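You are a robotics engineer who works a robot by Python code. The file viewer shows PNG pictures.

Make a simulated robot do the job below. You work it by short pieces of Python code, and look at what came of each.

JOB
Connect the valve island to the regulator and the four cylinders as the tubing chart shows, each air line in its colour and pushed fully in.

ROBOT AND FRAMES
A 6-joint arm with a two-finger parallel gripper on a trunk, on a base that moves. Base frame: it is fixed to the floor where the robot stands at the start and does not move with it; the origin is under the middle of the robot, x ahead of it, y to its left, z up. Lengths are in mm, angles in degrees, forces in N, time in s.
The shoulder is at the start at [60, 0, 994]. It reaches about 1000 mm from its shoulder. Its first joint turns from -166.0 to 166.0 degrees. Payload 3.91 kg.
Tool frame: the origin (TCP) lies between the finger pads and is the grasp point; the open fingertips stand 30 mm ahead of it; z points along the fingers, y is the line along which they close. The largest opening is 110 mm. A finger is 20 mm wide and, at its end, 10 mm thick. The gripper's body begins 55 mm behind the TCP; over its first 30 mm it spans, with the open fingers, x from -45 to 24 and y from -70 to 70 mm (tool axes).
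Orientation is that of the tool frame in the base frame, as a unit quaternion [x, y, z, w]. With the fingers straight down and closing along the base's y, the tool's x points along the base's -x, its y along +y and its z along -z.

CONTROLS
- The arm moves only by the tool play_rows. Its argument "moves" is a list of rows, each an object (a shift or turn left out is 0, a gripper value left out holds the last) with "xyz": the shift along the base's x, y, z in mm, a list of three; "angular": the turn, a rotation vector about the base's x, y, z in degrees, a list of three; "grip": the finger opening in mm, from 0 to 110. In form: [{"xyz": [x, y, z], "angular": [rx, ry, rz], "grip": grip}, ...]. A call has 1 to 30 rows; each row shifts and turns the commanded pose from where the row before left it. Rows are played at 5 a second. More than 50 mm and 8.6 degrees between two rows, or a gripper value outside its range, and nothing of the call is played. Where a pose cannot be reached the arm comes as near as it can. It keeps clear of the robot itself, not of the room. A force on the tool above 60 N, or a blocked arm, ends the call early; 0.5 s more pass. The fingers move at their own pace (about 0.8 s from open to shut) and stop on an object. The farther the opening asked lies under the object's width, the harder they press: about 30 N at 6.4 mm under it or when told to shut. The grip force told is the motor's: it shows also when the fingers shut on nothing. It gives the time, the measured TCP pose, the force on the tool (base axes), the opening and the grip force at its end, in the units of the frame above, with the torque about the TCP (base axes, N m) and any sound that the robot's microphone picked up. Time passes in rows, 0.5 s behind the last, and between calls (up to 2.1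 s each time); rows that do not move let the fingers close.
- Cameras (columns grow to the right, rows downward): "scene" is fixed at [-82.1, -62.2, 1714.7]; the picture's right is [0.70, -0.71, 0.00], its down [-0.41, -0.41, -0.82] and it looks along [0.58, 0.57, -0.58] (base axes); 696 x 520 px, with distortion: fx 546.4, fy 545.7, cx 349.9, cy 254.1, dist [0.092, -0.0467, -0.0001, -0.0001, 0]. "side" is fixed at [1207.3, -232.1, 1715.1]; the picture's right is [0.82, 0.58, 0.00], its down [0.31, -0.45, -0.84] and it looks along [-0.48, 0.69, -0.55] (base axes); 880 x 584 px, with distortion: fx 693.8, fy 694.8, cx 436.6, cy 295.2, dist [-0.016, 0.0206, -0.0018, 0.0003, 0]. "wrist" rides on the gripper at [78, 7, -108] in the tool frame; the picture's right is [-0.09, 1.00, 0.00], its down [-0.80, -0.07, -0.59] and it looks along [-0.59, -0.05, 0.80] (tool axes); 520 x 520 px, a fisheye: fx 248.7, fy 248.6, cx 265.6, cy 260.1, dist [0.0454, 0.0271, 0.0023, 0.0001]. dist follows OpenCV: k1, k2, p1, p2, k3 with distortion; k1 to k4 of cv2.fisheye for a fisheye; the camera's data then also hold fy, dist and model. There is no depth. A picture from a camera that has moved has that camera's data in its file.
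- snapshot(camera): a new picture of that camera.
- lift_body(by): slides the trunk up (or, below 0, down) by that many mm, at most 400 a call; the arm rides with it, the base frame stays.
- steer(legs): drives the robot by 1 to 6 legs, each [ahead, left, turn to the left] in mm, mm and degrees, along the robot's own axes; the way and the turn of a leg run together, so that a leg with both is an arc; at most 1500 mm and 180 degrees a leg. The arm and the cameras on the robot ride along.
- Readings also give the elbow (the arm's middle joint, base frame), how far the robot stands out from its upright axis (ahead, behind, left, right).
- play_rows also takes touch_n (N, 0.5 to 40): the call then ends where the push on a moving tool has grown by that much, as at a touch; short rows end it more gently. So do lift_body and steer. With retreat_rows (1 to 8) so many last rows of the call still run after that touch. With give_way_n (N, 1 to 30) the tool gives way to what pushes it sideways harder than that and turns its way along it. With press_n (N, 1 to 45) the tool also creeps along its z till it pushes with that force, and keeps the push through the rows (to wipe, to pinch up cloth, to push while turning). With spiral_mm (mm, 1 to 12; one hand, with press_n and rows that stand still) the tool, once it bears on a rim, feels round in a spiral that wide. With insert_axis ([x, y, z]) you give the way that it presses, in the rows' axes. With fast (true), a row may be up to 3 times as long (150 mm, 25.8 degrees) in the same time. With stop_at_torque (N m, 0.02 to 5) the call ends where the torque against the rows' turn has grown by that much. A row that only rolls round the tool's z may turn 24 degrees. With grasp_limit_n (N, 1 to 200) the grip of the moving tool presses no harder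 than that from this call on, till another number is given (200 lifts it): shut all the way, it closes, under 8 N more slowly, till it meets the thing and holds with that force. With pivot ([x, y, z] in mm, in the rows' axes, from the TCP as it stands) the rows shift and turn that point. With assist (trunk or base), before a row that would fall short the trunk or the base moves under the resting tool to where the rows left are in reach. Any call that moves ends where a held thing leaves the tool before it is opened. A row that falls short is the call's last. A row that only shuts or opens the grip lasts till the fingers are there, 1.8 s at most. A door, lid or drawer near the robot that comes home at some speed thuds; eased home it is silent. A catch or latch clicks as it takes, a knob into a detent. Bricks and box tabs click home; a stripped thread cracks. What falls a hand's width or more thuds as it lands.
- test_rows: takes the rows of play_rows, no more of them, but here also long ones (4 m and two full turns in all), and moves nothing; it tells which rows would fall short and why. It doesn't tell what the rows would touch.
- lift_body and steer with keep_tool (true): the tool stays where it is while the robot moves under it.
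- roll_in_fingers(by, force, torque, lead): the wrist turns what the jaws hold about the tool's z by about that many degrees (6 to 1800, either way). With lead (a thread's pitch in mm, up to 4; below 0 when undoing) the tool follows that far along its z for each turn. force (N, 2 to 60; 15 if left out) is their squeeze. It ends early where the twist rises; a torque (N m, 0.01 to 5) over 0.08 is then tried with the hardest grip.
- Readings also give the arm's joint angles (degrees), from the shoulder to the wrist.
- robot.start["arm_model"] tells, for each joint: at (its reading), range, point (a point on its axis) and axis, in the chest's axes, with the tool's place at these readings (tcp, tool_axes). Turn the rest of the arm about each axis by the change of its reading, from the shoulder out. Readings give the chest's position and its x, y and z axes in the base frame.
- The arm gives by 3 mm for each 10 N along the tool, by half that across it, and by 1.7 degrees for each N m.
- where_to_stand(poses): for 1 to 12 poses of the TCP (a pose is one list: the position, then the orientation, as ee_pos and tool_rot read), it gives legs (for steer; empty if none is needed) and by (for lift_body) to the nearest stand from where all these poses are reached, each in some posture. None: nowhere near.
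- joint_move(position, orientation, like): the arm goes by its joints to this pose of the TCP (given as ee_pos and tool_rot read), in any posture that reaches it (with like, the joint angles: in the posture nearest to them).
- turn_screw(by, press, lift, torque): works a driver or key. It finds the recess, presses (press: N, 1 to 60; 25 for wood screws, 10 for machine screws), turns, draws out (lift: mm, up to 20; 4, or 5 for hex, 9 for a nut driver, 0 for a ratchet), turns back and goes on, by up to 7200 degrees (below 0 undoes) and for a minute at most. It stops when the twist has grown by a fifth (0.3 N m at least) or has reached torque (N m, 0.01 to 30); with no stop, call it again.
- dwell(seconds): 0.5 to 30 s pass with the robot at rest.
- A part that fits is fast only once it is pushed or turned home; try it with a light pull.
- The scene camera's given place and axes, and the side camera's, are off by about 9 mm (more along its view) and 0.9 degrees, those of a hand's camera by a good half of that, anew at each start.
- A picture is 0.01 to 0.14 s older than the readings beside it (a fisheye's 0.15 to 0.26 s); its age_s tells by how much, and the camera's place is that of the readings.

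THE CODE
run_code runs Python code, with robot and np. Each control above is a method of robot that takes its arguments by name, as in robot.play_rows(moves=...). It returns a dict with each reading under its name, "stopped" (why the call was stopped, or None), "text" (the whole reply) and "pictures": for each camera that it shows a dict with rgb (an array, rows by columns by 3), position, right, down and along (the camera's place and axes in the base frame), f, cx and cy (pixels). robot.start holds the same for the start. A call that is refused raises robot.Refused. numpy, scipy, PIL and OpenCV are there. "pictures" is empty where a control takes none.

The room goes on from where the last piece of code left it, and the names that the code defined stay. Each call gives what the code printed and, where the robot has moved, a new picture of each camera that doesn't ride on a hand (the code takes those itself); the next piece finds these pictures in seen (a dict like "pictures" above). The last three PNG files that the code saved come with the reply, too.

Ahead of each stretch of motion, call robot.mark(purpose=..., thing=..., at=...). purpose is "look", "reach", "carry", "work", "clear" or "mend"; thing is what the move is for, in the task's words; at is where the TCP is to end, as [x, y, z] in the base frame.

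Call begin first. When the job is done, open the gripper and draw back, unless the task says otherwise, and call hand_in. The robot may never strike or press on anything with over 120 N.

Request:
begin()

```text
The code runs in /workdir/runs/start0.
t: 0.0
ee_pos: [509.0, 27.1, 998.1]
tool_rot: [0.0, 1.0, 0.001, 0.0]
contact_force: [0.5, 0.1, -1.5]
torque: [-0.03, 0.0, -0.01]
grip_width: 109.9
gripper_force: 0.1
joint angles: [-11.8, 25.4, 0.0, 89.9, 0.0, 64.7, 11.8]
elbow: [196.5, 26.7, 1403.6]
trunk travel left (down, up): [-409.0, 131.0]
robot x, y, heading: [-1.5, -0.6, 0.1]
stands out: [553.0, 280.0, 280.0, 280.0]
chest position: [0.9, 0.5, 993.7]
chest axes: [[1.0, 0.0, -0.0009], [0.0, 1.0, -0.0002], [0.0009, 0.0002, 1.0]]
at 0 s; pictures: scene, side
```

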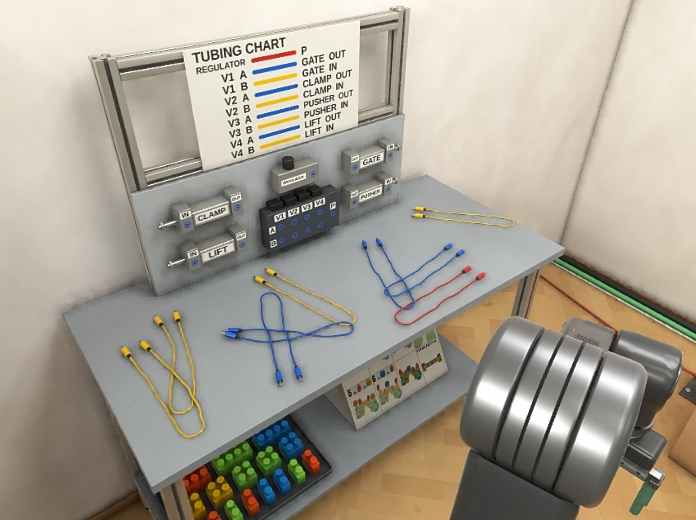

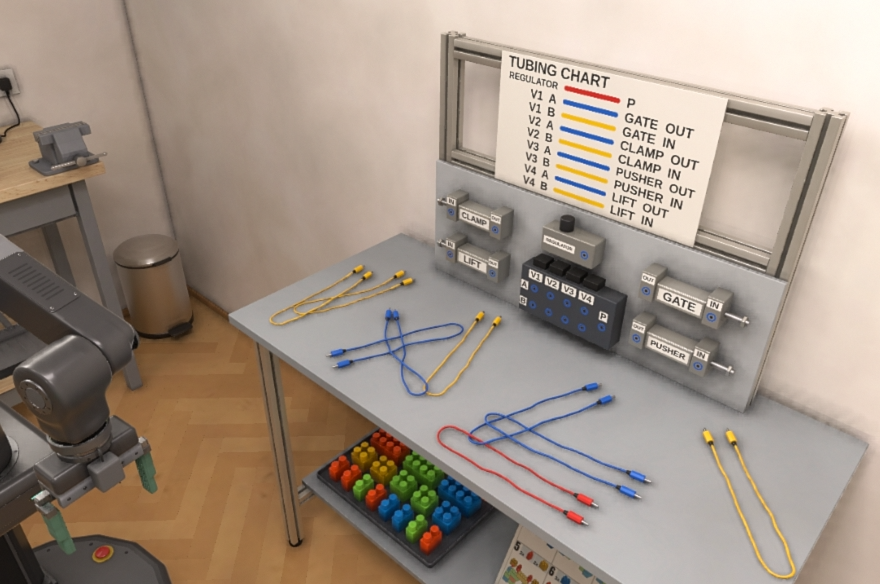

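```python
import cv2, json
from PIL import Image
s=robot.start
print(s.keys())
for k,v in s.items():
    if k!='pictures': print(k, v)
for k,p in s['pictures'].items():
    print(k,{a:(b if a!='rgb' else b.shape) for a,b in p.items()})
def save(img,name,scale=1,crop=None):
    if crop is not None:
        x0,y0,x1,y1=crop; img=img[y0:y1,x0:x1]
    if scale!=1: img=cv2.resize(img,None,fx=scale,fy=scale,interpolation=cv2.INTER_CUBIC)
    Image.fromarray(img).save(name)
save(s['pictures']['scene']['rgb'],'a.png',2)
save(s['pictures']['side']['rgb'],'b.png',2)
w=robot.snapshot(camera='wrist')
print(w.keys())
```

```text
dict_keys(['stopped', 'text', 't', 'ee_pos', 'tool_rot', 'contact_force', 'torque', 'grip_width', 'gripper_force', 'joint angles', 'elbow', 'trunk travel left (down, up)', 'robot x, y, heading', 'stands out', 'chest position', 'chest axes', 'pictures', 'arm_model'])
stopped None
text t: 0.0
ee_pos: [509.0, 27.1, 998.1]
tool_rot: [0.0, 1.0, 0.001, 0.0]
contact_force: [0.5, 0.1, -1.5]
torque: [-0.03, 0.0, -0.01]
grip_width: 109.9
gripper_force: 0.1
joint angles: [-11.8, 25.4, 0.0, 89.9, 0.0, 64.7, 11.8]
elbow: [196.5, 26.7, 1403.6]
trunk travel left (down, up): [-409.0, 131.0]
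robot x, y, heading: [-1.5, -0.6, 0.1]
stands out: [553.0, 280.0, 280.0, 280.0]
chest position: [0.9, 0.5, 993.7]
chest axes: [[1.0, 0.0, -0.0009], [0.0, 1.0, -0.0002], [0.0009, 0.0002, 1.0]]
t 0.0
ee_pos [509.0, 27.1, 998.1]
tool_rot [0.0, 1.0, 0.001, 0.0]
contact_force [0.5, 0.1, -1.5]
torque [-0.03, 0.0, -0.01]
grip_width 109.9
gripper_force 0.1
joint angles [-11.8, 25.4, 0.0, 89.9, 0.0, 64.7, 11.8]
elbow [196.5, 26.7, 1403.6]
trunk travel left (down, up) [-409.0, 131.0]
robot x, y, heading [-1.5, -0.6, 0.1]
stands out [553.0, 280.0, 280.0, 280.0]
chest position [0.9, 0.5, 993.7]
chest axes [[1.0, 0.0, -0.0009], [0.0, 1.0, -0.0002], [0.0009, 0.0002, 1.0]]
arm_model {'at': [-11.82, 25.39, 0.0, 89.9, 0.0, 64.71, 11.82], 'range': [[-164.0, 164.0], [-84.0, 118.0], [0.0, 0.0], [2.0, 152.0], [-164.0, 164.0], [-115.0, 115.0], [-172.0, 172.0]], 'point': [[59.3, -0.2, -179.8], [59.1, -0.2, 0.2], [113.2, 11.1, 116.8], [195.1, 28.2, 410.2], [276.2, 45.2, 315.9], [506.3, 26.9, 211.5], [506.3, 26.9, 141.5]], 'axis': [[0.0009, 0.0002, -1.0], [-0.2049, 0.9788, 0.0001], [0.0, 0.0, 0.0], [-0.2049, 0.9788, 0.0001], [0.8853, 0.1854, -0.4264], [-0.2049, 0.9788, 0.0], [0.0009, 0.0002, -1.0]], 'slides': [False, False, False, False, False, False, False], 'tcp': [506.4, 26.9, 6.5], 'tool_axes': [[-1.0, -0.0001, -0.0009], [-0.0001, 1.0, 0.0002], [0.0009, 0.0002, -1.0]]}
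scene {'position': array([ -82.1,  -62.2, 1714.7]), 'right': array([ 0.703 , -0.7112,  0.    ]), 'down': array([-0.411 , -0.4063, -0.8161]), 'along': array([ 0.5804,  0.5737, -0.5779]), 'f': 546.4, 'cx': 349.9, 'cy': 254.1, 'fy': 545.7, 'dist': array([ 0.092 , -0.0467, -0.0001, -0.0001,  0.    ]), 'model': 'radial', 'age_s': 0.033, 'rgb': (520, 696, 3)}
wrist {'position': array([ 430.1,   35.4, 1108.5]), 'right': array([ 0.0884,  0.9961, -0.    ]), 'down': array([ 0.8016, -0.0712,  0.5937]), 'along': array([ 0.5914, -0.0525, -0.8047]), 'f': 248.7, 'cx': 265.6, 'cy': 260.1, 'fy': 248.6, 'dist': array([0.0454, 0.0271, 0.0023, 0.0001]), 'model': 'fisheye', 'age_s': 0.181, 'rgb': (520, 520, 3)}
side {'position': array([1207.3, -232.1, 1715.1]), 'right': array([0.818 , 0.5752, 0.    ]), 'down': array([ 0.314 , -0.4465, -0.8379]), 'along': array([-0.4819,  0.6854, -0.5458]), 'f': 693.8, 'cx': 436.6, 'cy': 295.2, 'fy': 694.8, 'dist': array([-0.016 ,  0.0206, -0.0018,  0.0003,  0.    ]), 'model': 'radial', 'age_s': 0.029, 'rgb': (584, 880, 3)}
dict_keys(['stopped', 'text', 'taken', 'pictures'])
at 0 s; pictures: a.png, b.png
```

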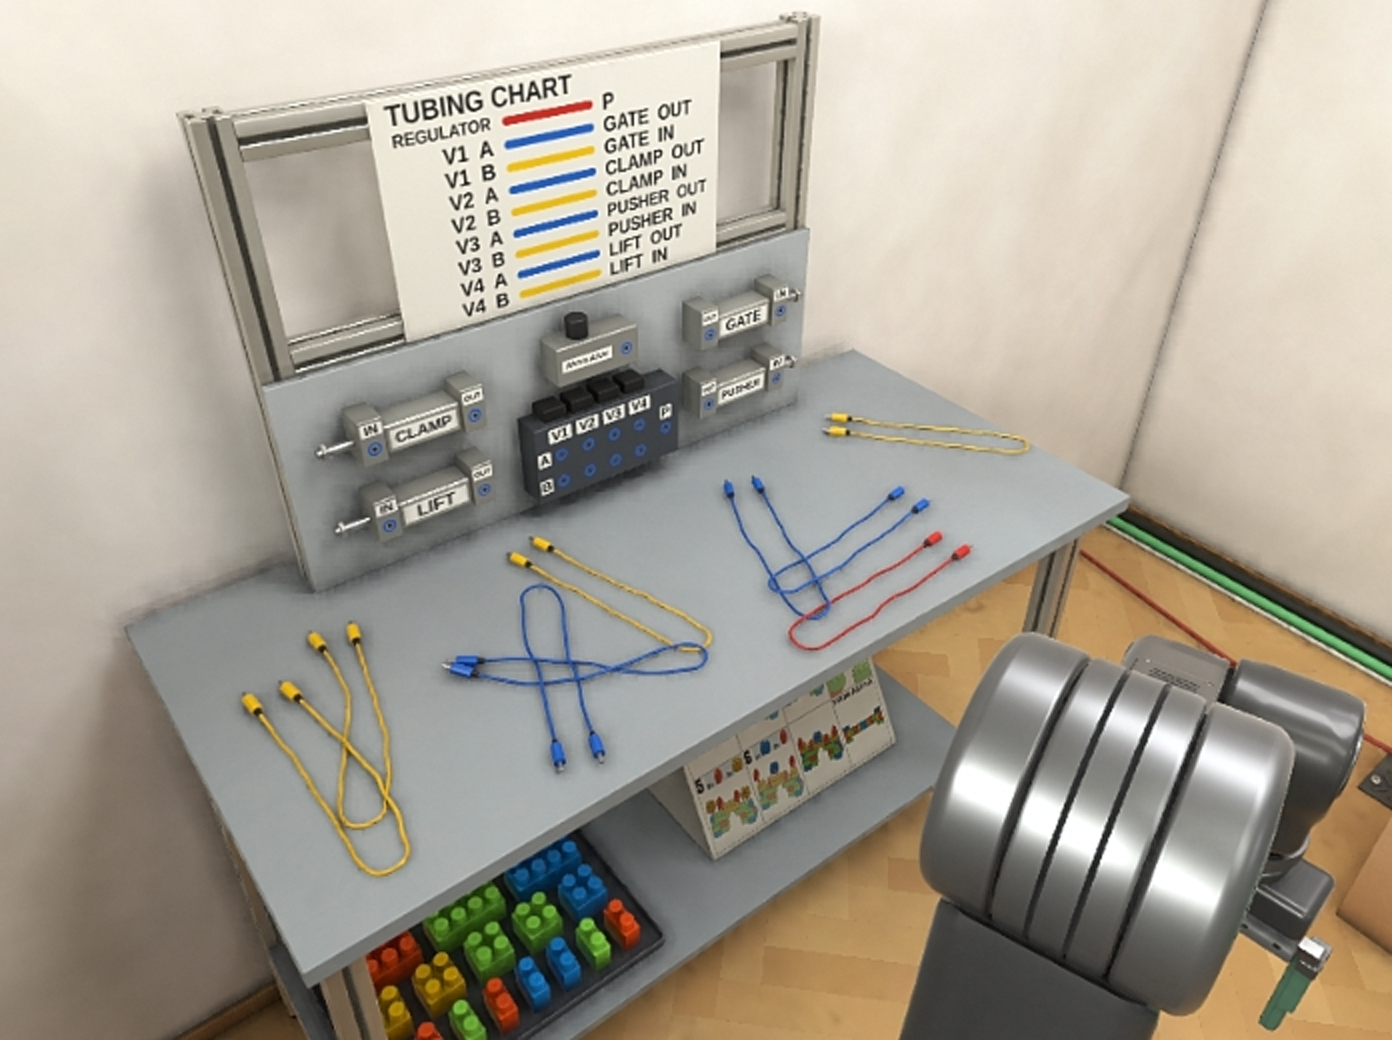

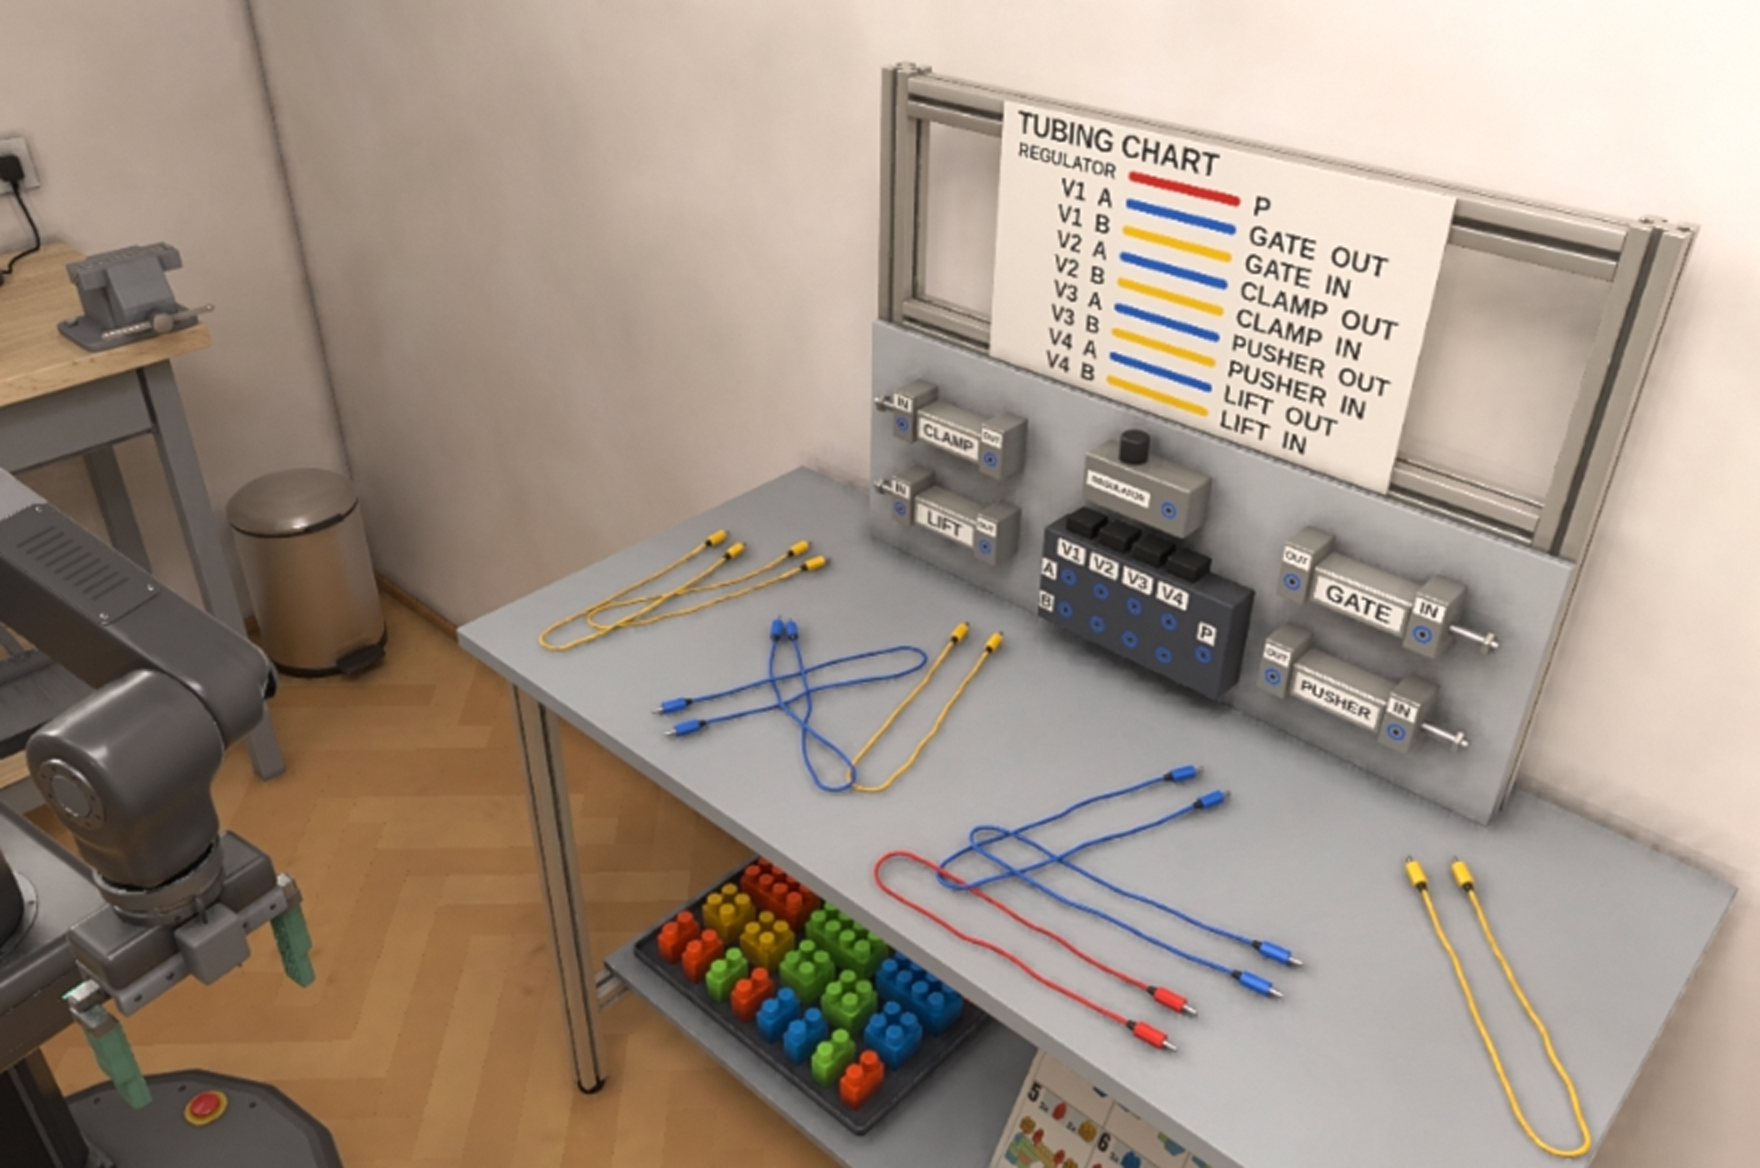

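```python
S0=s['pictures']['scene']; D0=s['pictures']['side']; W0=s['pictures']['wrist']
# average several snapshots to cut grain
def avg(cam,n=6):
    ims=[]
    for i in range(n):
        r=robot.snapshot(camera=cam); p=r['pictures'][cam]; ims.append(p['rgb'].astype(np.float32))
    p=dict(p); p['rgb']=np.clip(np.mean(ims,0),0,255).astype(np.uint8); p['sd']=float(np.std(ims,0).mean())
    return p
S0=avg('scene'); D0=avg('side'); print(S0['sd'],D0['sd'])
save(S0['rgb'],'a.png',5,(140,130,420,290))
save(D0['rgb'],'b.png',4,(425,170,795,420))
save(W0['rgb'],'c.png',2)
```

```text
0.6857175230979919 0.6745145916938782
at 0 s; pictures: a.png, b.png, c.png
```

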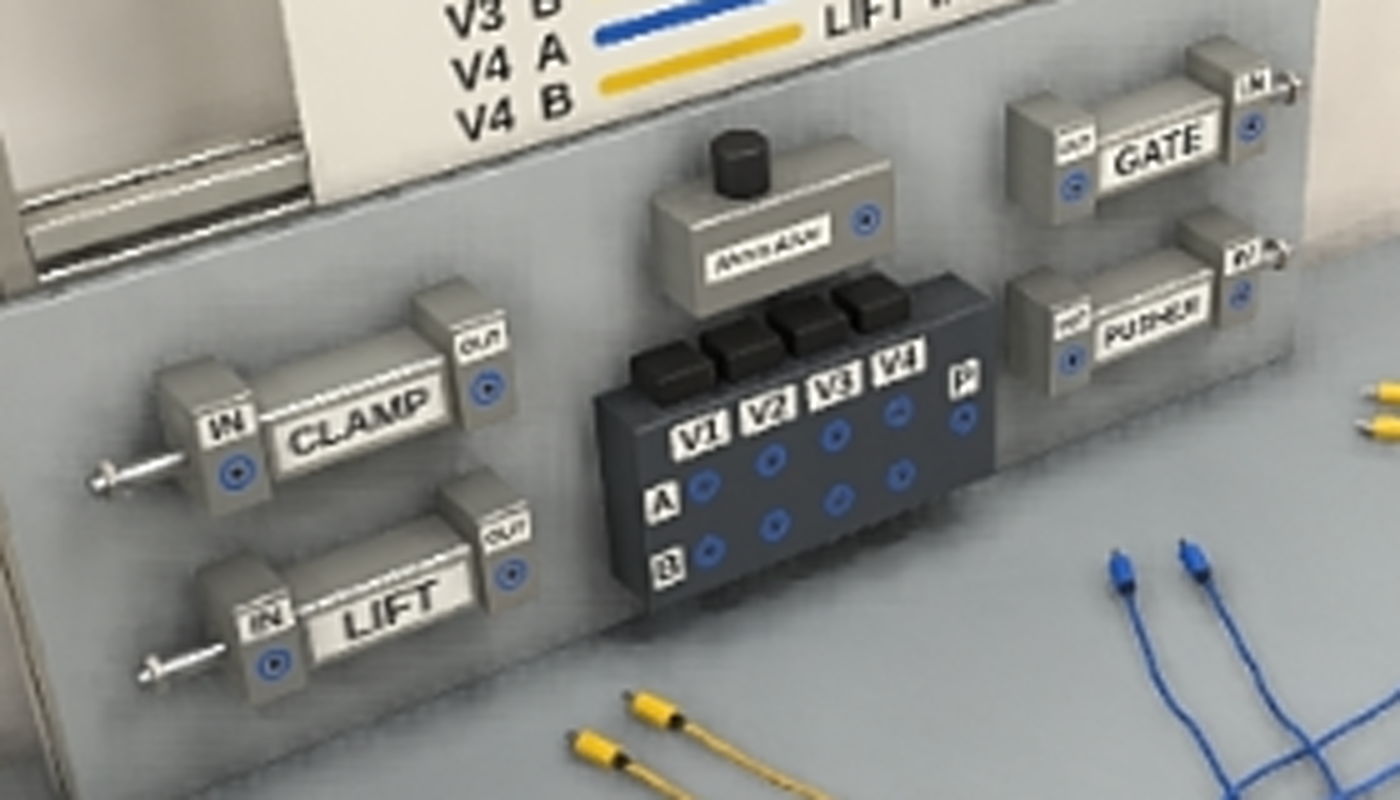

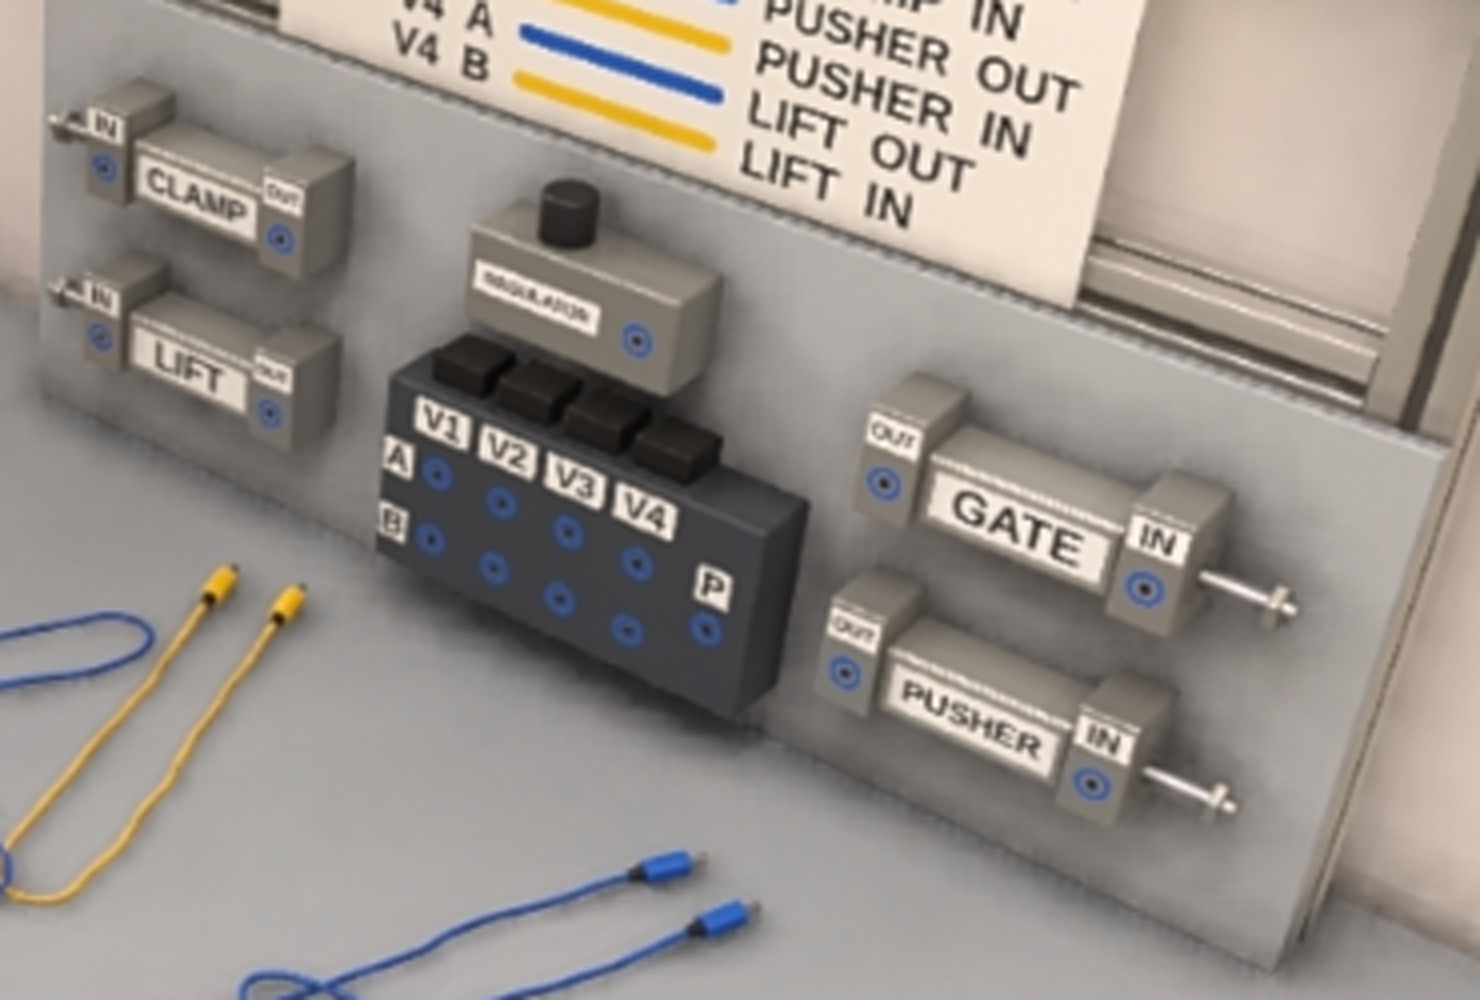

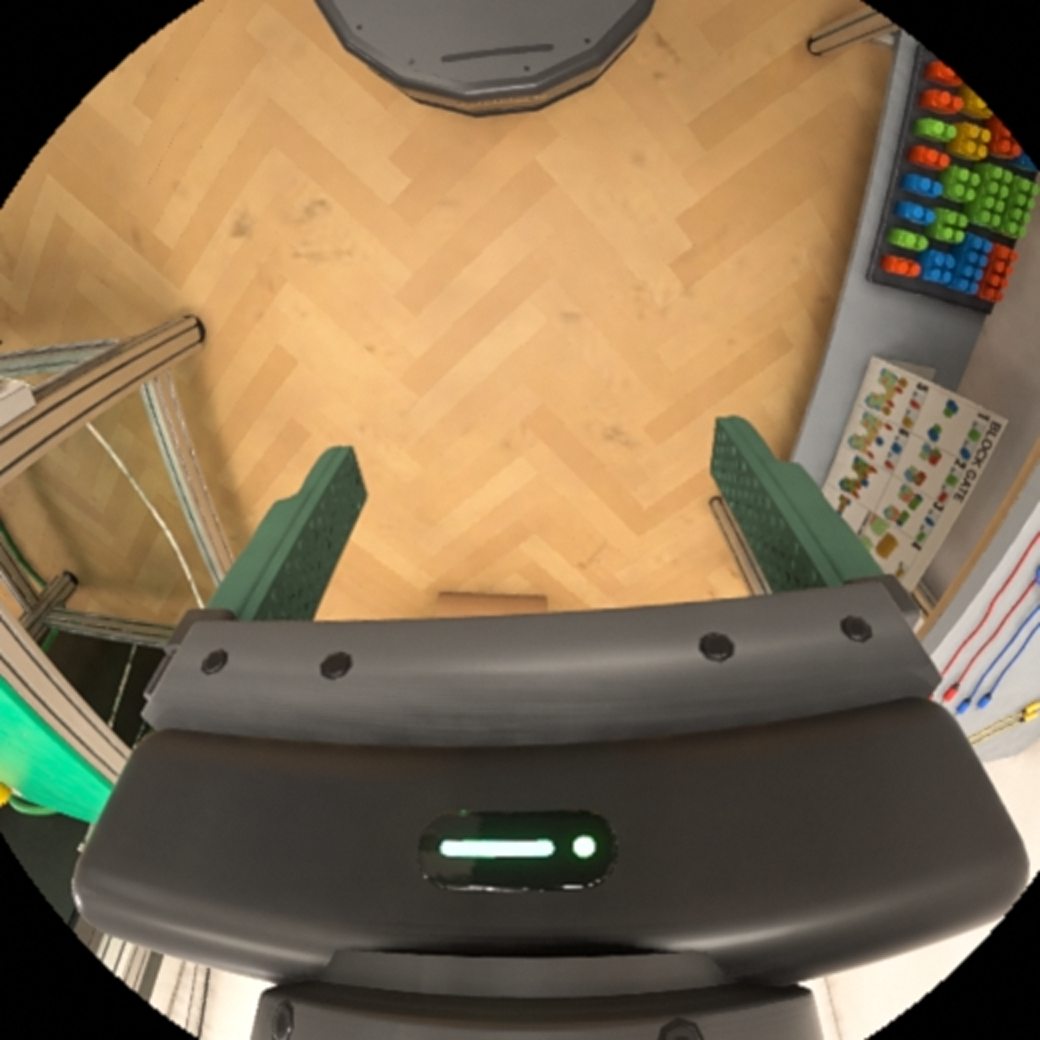

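```python
from scipy.spatial.transform import Rotation as Rot
from scipy.optimize import least_squares
np.set_printoptions(precision=2,suppress=True,linewidth=160)
def camR(p):
    R=np.array([p['right'],p['down'],p['along']],float).T
    U,_,Vt=np.linalg.svd(R); return U@Vt
def K(p): return np.array([[p['f'],0,p['cx']],[0,p['fy'],p['cy']],[0,0,1.]])
def proj(p,X):
    X=np.atleast_2d(np.array(X,float)); Xc=(X-p['position'])@camR(p)
    d=np.array(p['dist'],float)
    if p['model']=='fisheye':
        r=np.hypot(Xc[:,0],Xc[:,1]); th=np.arctan2(r,Xc[:,2])
        thd=th*(1+d[0]*th**2+d[1]*th**4+d[2]*th**6+d[3]*th**8)
        s_=thd/np.maximum(r,1e-9)
        return np.c_[p['f']*s_*Xc[:,0]+p['cx'],p['fy']*s_*Xc[:,1]+p['cy']]
    return cv2.projectPoints(Xc,np.zeros(3),np.zeros(3),K(p),d)[0][:,0]
def ray(p,uv):
    uv=np.atleast_2d(np.array(uv,float)); d=np.array(p['dist'],float)
    if p['model']=='fisheye':
        x=(uv[:,0]-p['cx'])/p['f']; y=(uv[:,1]-p['cy'])/p['fy']; thd=np.hypot(x,y); th=thd.copy()
        for i in range(20):
            f=th*(1+d[0]*th**2+d[1]*th**4+d[2]*th**6+d[3]*th**8)-thd
            df=1+3*d[0]*th**2+5*d[1]*th**4+7*d[2]*th**6+9*d[3]*th**8
            th=th-f/df
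        s_=np.sin(th)/np.maximum(thd,1e-9)
        v=np.c_[x*s_,y*s_,np.cos(th)]
    else:
        n=cv2.undistortPoints(uv[:,None,:],K(p),d)[:,0]; v=np.c_[n,np.ones(len(n))]
        v/=np.linalg.norm(v,axis=1)[:,None]
    return v@camR(p).T
def tri(obs):
    A=np.zeros((3,3));b=np.zeros(3);L=[]
    for p,uv in obs:
        d=ray(p,uv)[0]; M=np.eye(3)-np.outer(d,d); A+=M; b+=M@p['position']; L.append((M,p['position']))
    X=np.linalg.solve(A,b); return X,[round(float(np.linalg.norm(M@(X-o))),2) for M,o in L]
def onplane(p,uv,n,d):
    v=ray(p,uv); n=np.array(n,float); t=(d-p['position']@n)/(v@n); return p['position']+v*t[:,None]
def unz(uv,scale,x0,y0): return ((uv[0]+0.5)/scale-0.5+x0,(uv[1]+0.5)/scale-0.5+y0)
pa={'CLAMP IN':(237,472),'CLAMP OUT':(486,387),'LIFT IN':(273,664),'LIFT OUT':(511,574),'REG':(865,219),'GATE OUT':(1075,187),'GATE IN':(1251,126),'PUSHER OUT':(1071,359),'PUSHER IN':(1241,294),'P':(963,418),
'V1A':(704,486),'V2A':(771,460),'V3A':(835,435),'V4A':(898,411),'V1B':(709,551),'V2B':(775,525),'V3B':(839,499),'V4B':(901,475)}
pb={'CLAMP IN':(103,168),'CLAMP OUT':(280,239),'LIFT IN':(100,336),'LIFT OUT':(269,413),'REG':(637,340),'GATE OUT':(883,483),'GATE IN':(1144,588),'PUSHER OUT':(845,672),'PUSHER IN':(1091,784),'P':(706,629),
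'V1A':(437,473),'V2A':(501,502),'V3A':(568,532),'V4A':(637,563),'V1B':(431,539),'V2B':(494,568),'V3B':(559,599),'V4B':(627,630)}
PS={k:unz(v,5,140,130) for k,v in pa.items()}; PD={k:unz(v,4,425,170) for k,v in pb.items()}
P0={}
for k in pa:
    X,e=tri([(S0,PS[k]),(D0,PD[k])]); P0[k]=X; print(k,X,e)
for nm,a,b in [('front left',(305,975),(458,630)),('back left',(124,627),(805,467)),('back right',(853,350),(1736,886)),('panel bl',(316,589),(871,541)),('panel br',(797,402),(1490,823)),('panel tr',(808,230),(1575,565)),('panel tl',(262,385),(873,320)),('frame tl',(178,115),(882,68))]:
    print(nm,tri([(S0,unz(a,2,0,0)),(D0,unz(b,2,0,0))]))
save(S0['rgb'],'a.png',5,(100,255,380,450))
save(S0['rgb'],'b.png',7,(340,195,540,335))
save(D0['rgb'],'c.png',5,(255,255,520,410))
```

```text
CLAMP IN [ 417.87  952.71 1027.7 ] [13.14, 13.14]
CLAMP OUT [ 544.25  936.42 1027.57] [12.97, 12.97]
LIFT IN [417.01 953.93 917.87] [13.25, 13.25]
LIFT OUT [543.71 936.07 918.02] [13.13, 13.13]
REG [ 764.64  905.79 1050.83] [12.11, 12.11]
GATE OUT [ 901.36  885.85 1028.42] [11.95, 11.95]
GATE IN [1027.29  867.85 1029.1 ] [11.61, 11.61]
PUSHER OUT [900.98 887.   918.99] [12.56, 12.56]
PUSHER IN [1027.02  868.14  919.83] [12.46, 12.46]
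P [825.13 897.93 907.17] [12.67, 12.67]
V1A [657.5  920.5  927.34] [12.58, 12.58]
V2A [698.88 914.52 927.69] [12.75, 12.75]
V3A [740.31 909.55 927.43] [12.88, 12.88]
V4A [781.82 904.04 927.33] [12.87, 12.87]
V1B [657.66 920.86 885.21] [13.09, 13.09]
V2B [698.98 914.84 885.62] [12.96, 12.96]
V3B [740.46 908.84 885.92] [13.28, 13.28]
V4B [781.91 903.41 885.8 ] [12.97, 12.97]
front left (array([ 72.35, 565.52, 819.89]), [8.75, 8.75])
back left (array([ 147.99, 1119.16,  820.42]), [15.84, 15.84])
back right (array([1325.88,  949.18,  827.4 ]), [12.13, 12.13])
panel bl (array([ 337.31, 1013.05,  823.09]), [20.15, 20.15])
panel br (array([1123.28,  904.46,  826.94]), [9.59, 9.59])
panel tr (array([1123.43,  905.11, 1112.99]), [9.25, 9.25])
panel tl (array([ 336.27, 1013.3 , 1115.48]), [15.64, 15.64])
frame tl (array([ 333.83, 1030.06, 1393.34]), [17.31, 17.31])
at 0 s; pictures: a.png, b.png, c.png
```

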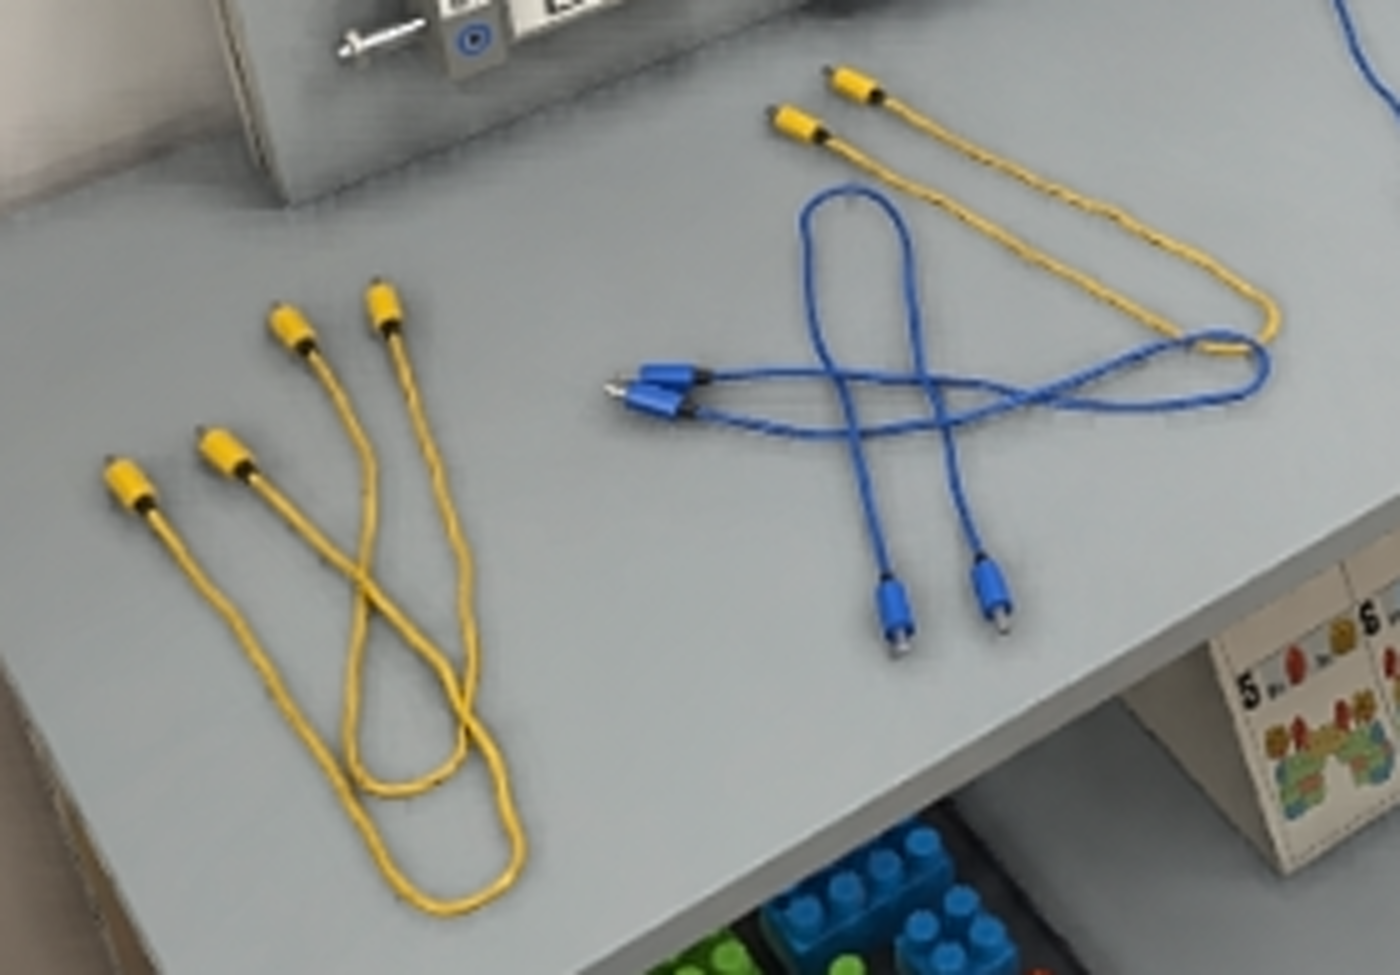

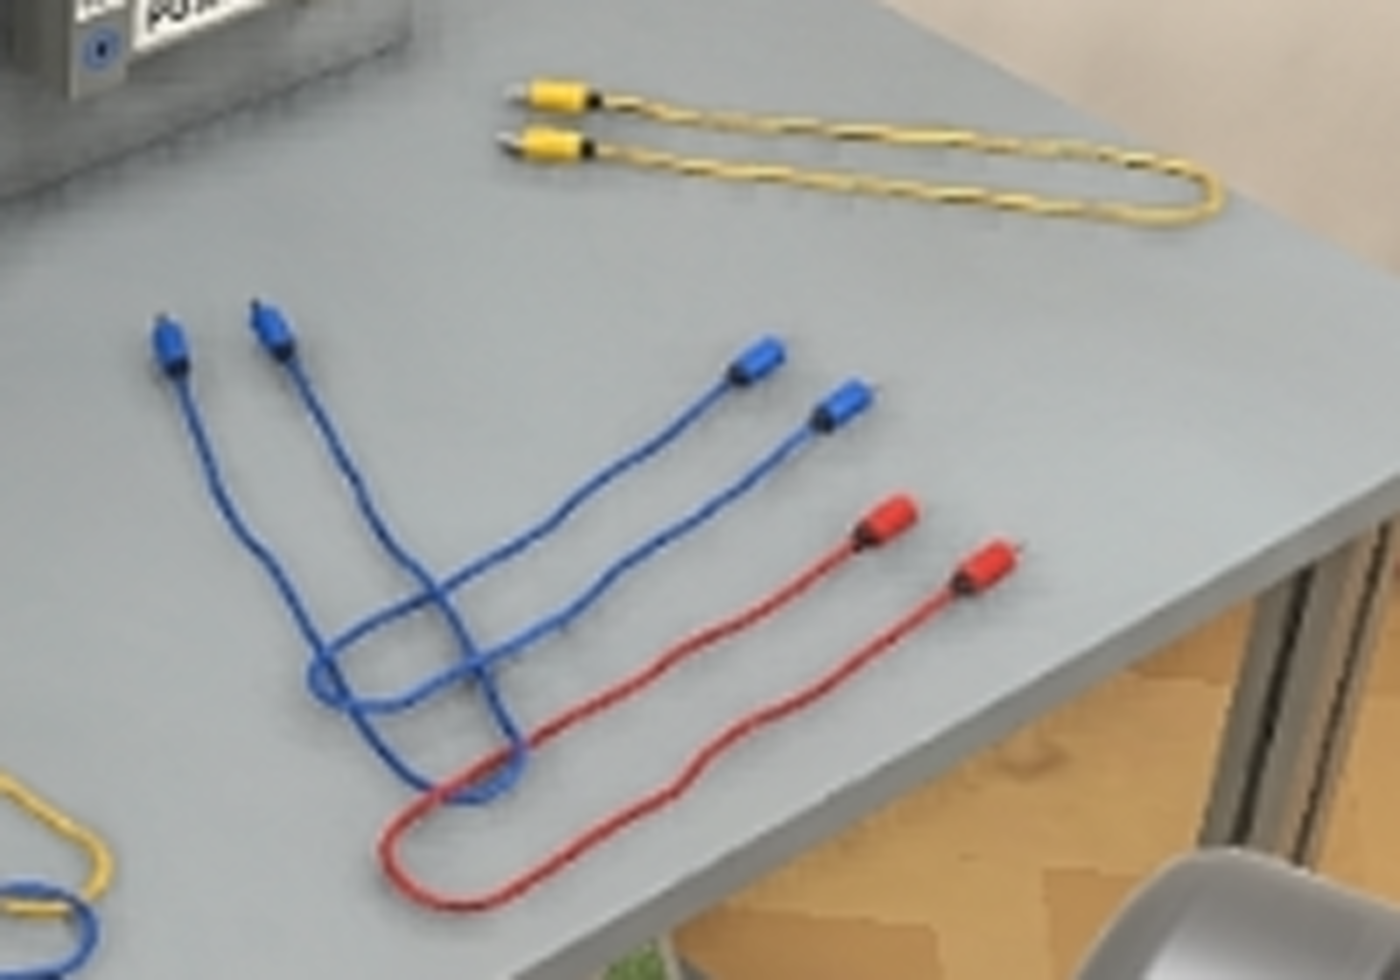

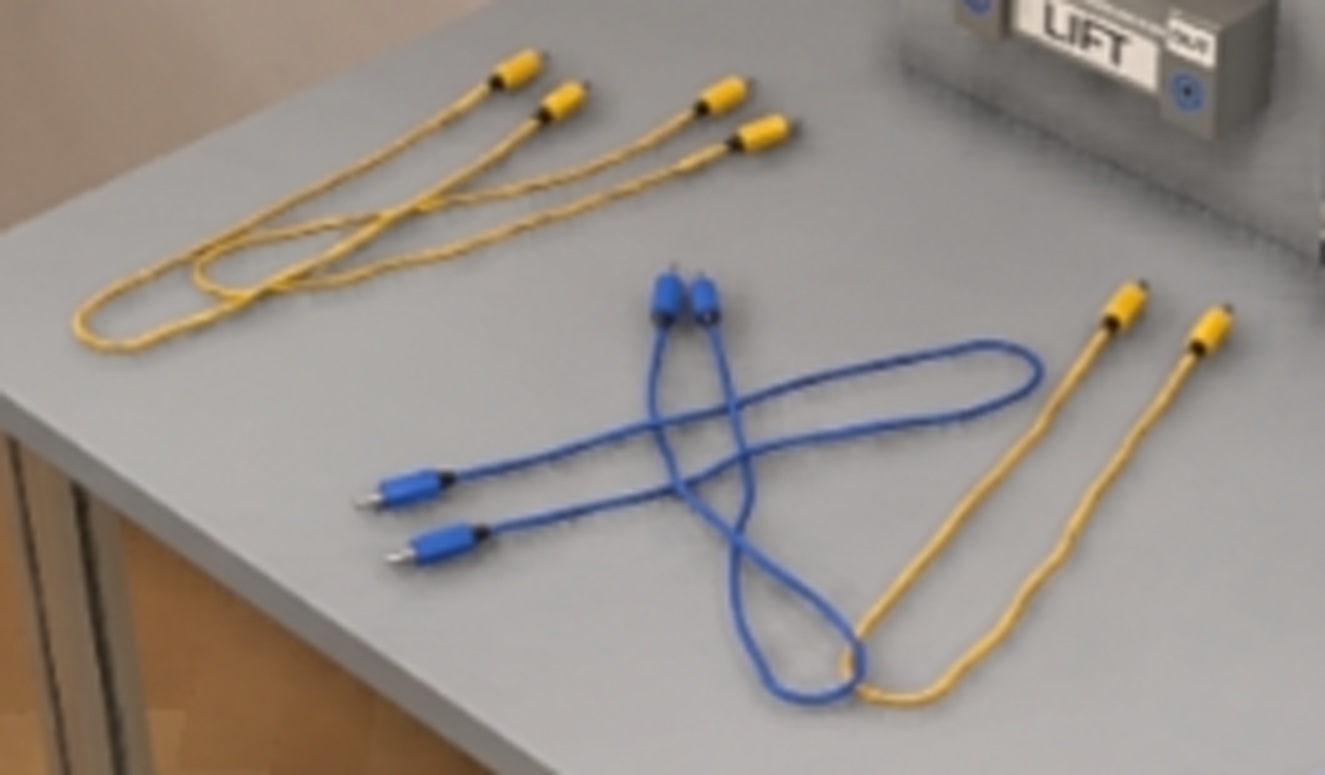

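```python
def ring_center(img,uv,rad=5):
    im=img.astype(np.float32); b=im[...,2]-im[...,0]
    c=np.array(uv,float)
    for it in range(8):
        x0,y0=int(round(c[0]))-rad-2,int(round(c[1]))-rad-2
        sub=b[y0:y0+2*rad+5,x0:x0+2*rad+5]; yy,xx=np.mgrid[y0:y0+2*rad+5,x0:x0+2*rad+5]
        r=np.hypot(xx-c[0],yy-c[1]); bg=np.median(sub[(r>rad)&(r<rad+2)])
        w=np.clip(sub-bg-4,0,None)*np.clip(rad+0.5-r,0,1)
        c=np.array([(w*xx).sum(),(w*yy).sum()])/w.sum()
    return c
for k in PS:
    a=ring_center(S0['rgb'],PS[k],5); b=ring_center(D0['rgb'],PD[k],6)
    print(k,a-PS[k],b-PD[k]); PS[k]=a; PD[k]=b
def cmask(img,col):
    im=img.astype(np.float32); r,g,b=im[...,0],im[...,1],im[...,2]
    if col=='y': return np.clip((np.minimum(r,g*1.25)-b)/110,0,1.5)
    if col=='b': return np.clip((b-r)/90,0,1.5)
    if col=='r': return np.clip((r-np.maximum(g,b))/110,0,1.5)
def blobs(p,col,k=5,thr=0.6):
    m=cmask(p['rgb'],col); up=cv2.resize(m,None,fx=4,fy=4,interpolation=cv2.INTER_CUBIC)
    bw=(up>thr).astype(np.uint8); ker=cv2.getStructuringElement(cv2.MORPH_ELLIPSE,(k*4-3,k*4-3))
    o=cv2.morphologyEx(bw,cv2.MORPH_OPEN,ker); n,lab,st,cen=cv2.connectedComponentsWithStats(o)
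    return [((cen[i]+0.5)/4-0.5,st[i,4]/16) for i in range(1,n)]
for nm,p in (('S',S0),('D',D0)):
    for col in 'ybr':
        for c,a in blobs(p,col,4 if nm=='S' else 5):
            X=onplane(p,c,[0,0,1],830)[0]
            if a<150 and 60<X[0]<1350 and 565-0.14*(X[0]-72)<X[1]<1010-0.14*(X[0]-337): print(nm,col,c,a,X)
save(D0['rgb'],'a.png',4,(425,365,815,584))
```

```text
CLAMP IN [-0.07  0.12] [ 0.29 -0.23]
CLAMP OUT [ 0.27 -0.  ] [ 0.2  -0.12]
LIFT IN [ 0.12 -0.12] [-0.18  0.16]
LIFT OUT [0.05 0.02] [0.14 0.19]
REG [0.14 0.09] [-0.01 -0.02]
GATE OUT [-0.2 -0.3] [0.17 0.13]
GATE IN [0.16 0.21] [0.1  0.04]
PUSHER OUT [0.12 0.15] [-0.14  0.11]
PUSHER IN [0.17 0.1 ] [ 0.15 -0.02]
P [0.15 0.15] [-0.09  0.02]
V1A [-0.08 -0.04] [0.1 0.2]
V2A [0.01 0.02] [0.13 0.15]
V3A [0.02 0.07] [-0.02  0.04]
V4A [0.11 0.05] [-0.03  0.19]
V1B [0.16 0.09] [-0.15 -0.09]
V2B [0.03 0.01] [-0.06  0.02]
V3B [-0.01  0.08] [0.06 0.  ]
V4B [-0.07  0.01] [-0.03  0.02]
S y [419.37 208.3 ] 34.125 [1140.18  836.27  830.  ]
S y [418.33 215.12] 36.3125 [1105.32  812.35  830.  ]
S y [270.27 271.34] 42.25 [599.71 911.43 830.  ]
S y [258.96 279.21] 43.625 [557.45 905.5  830.  ]
S y [176.17 315.34] 43.625 [332.52 933.44 830.  ]
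S y [157.66 319.78] 47.75 [294.05 950.51 830.  ]
S y [144.27 344.67] 60.3125 [231.48 896.65 830.  ]
S y [125.1  350.95] 59.25 [192.96 908.69 830.  ]
S y [172.73 371.63] 47.125 [233.25 779.55 830.  ]
S y [192.9  396.91] 81.8125 [225.96 689.75 830.  ]
S y [171.75 410.  ] 12.875 [179.7  691.23 830.  ]
S y [179.38 431.12] 7.5625 [164.1  636.75 830.  ]
S y [186.   435.75] 13.875 [167.25 618.67 830.  ]
S b [378.2  241.24] 27.4375 [909.94 803.12 830.  ]
S b [363.85 243.53] 25.4375 [872.17 824.59 830.  ]
S b [448.3  245.68] 31.625 [1033.55  645.5   830.  ]
S b [460.48 251.89] 32.3125 [1032.32  602.83  830.  ]
S b [401.88 279.12] 13.125 [821.44 638.77 830.  ]
S b [387.42 292.16] 51.375 [754.12 629.92 830.  ]
S b [407.61 289.04] 15.25 [800.03 601.52 830.  ]
S b [266.32 328.88] 21.1875 [453.3  742.01 830.  ]
S b [231.67 332.13] 113.125 [390.6  790.63 830.  ]
S b [284.47 330.34] 19.0 [479.76 707.92 830.  ]
S b [309.43 333.44] 20.8125 [513.6  658.63 830.  ]
S b [302.35 334.05] 19.125 [500.78 668.82 830.  ]
S b [288.32 338.52] 17.5625 [468.59 680.7  830.  ]
S b [269.92 341.2 ] 16.0625 [433.74 703.93 830.  ]
S b [297.57 371.64] 61.9375 [417.69 589.3  830.  ]
S b [278.37 375.82] 65.9375 [381.61 609.49 830.  ]
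S r [466.82 268.45] 30.8125 [980.   545.29 830.  ]
S r [480.88 275.1 ] 31.9375 [981.48 502.1  830.  ]
D y [358.27 268.2 ] 45.125 [195.97 867.68 830.  ]
D y [399.33 273.42] 46.4375 [294.69 906.71 830.  ]
D y [367.3  274.43] 44.0 [233.43 857.77 830.  ]
D y [407.08 280.94] 53.1875 [331.34 889.84 830.  ]
D y [312.93 310.28] 27.625 [232.86 667.14 830.  ]
D y [479.76 315.31] 47.9375 [552.19 867.54 830.  ]
D y [301.04 314.53] 19.0625 [222.81 639.39 830.  ]
D y [496.79 320.19] 48.0 [593.17 873.14 830.  ]
D y [707.31 435.95] 93.5 [1086.2   780.58  830.  ]
D y [730.37 436.17] 96.3125 [1120.17  803.6   830.  ]
D y [791.04 573.73] 45.75 [1271.66  569.44  830.  ]
D b [391.28 313.43] 76.75 [385.62 759.44 830.  ]
D b [336.73 352.04] 65.1875 [380.4  583.12 830.  ]
D b [343.22 362.96] 67.3125 [415.53 563.67 830.  ]
D b [591.21 386.02] 72.0 [858.59 787.55 830.  ]
D b [605.5  398.98] 71.25 [896.82 768.34 830.  ]
D b [487.43 422.59] 22.9375 [746.48 584.57 830.  ]
D b [527.77 428.58] 29.125 [814.31 613.22 830.  ]
D b [505.38 435.38] 13.3125 [789.89 575.11 830.  ]
D b [636.86 475.57] 112.5625 [1018.04  619.81  830.  ]
D b [626.98 490.89] 118.125 [1017.21  579.16  830.  ]
D r [584.32 498.94] 120.875 [967.21 523.88 830.  ]
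D r [574.26 516.59] 130.5625 [969.35 482.52 830.  ]
at 0 s; pictures: a.png
```

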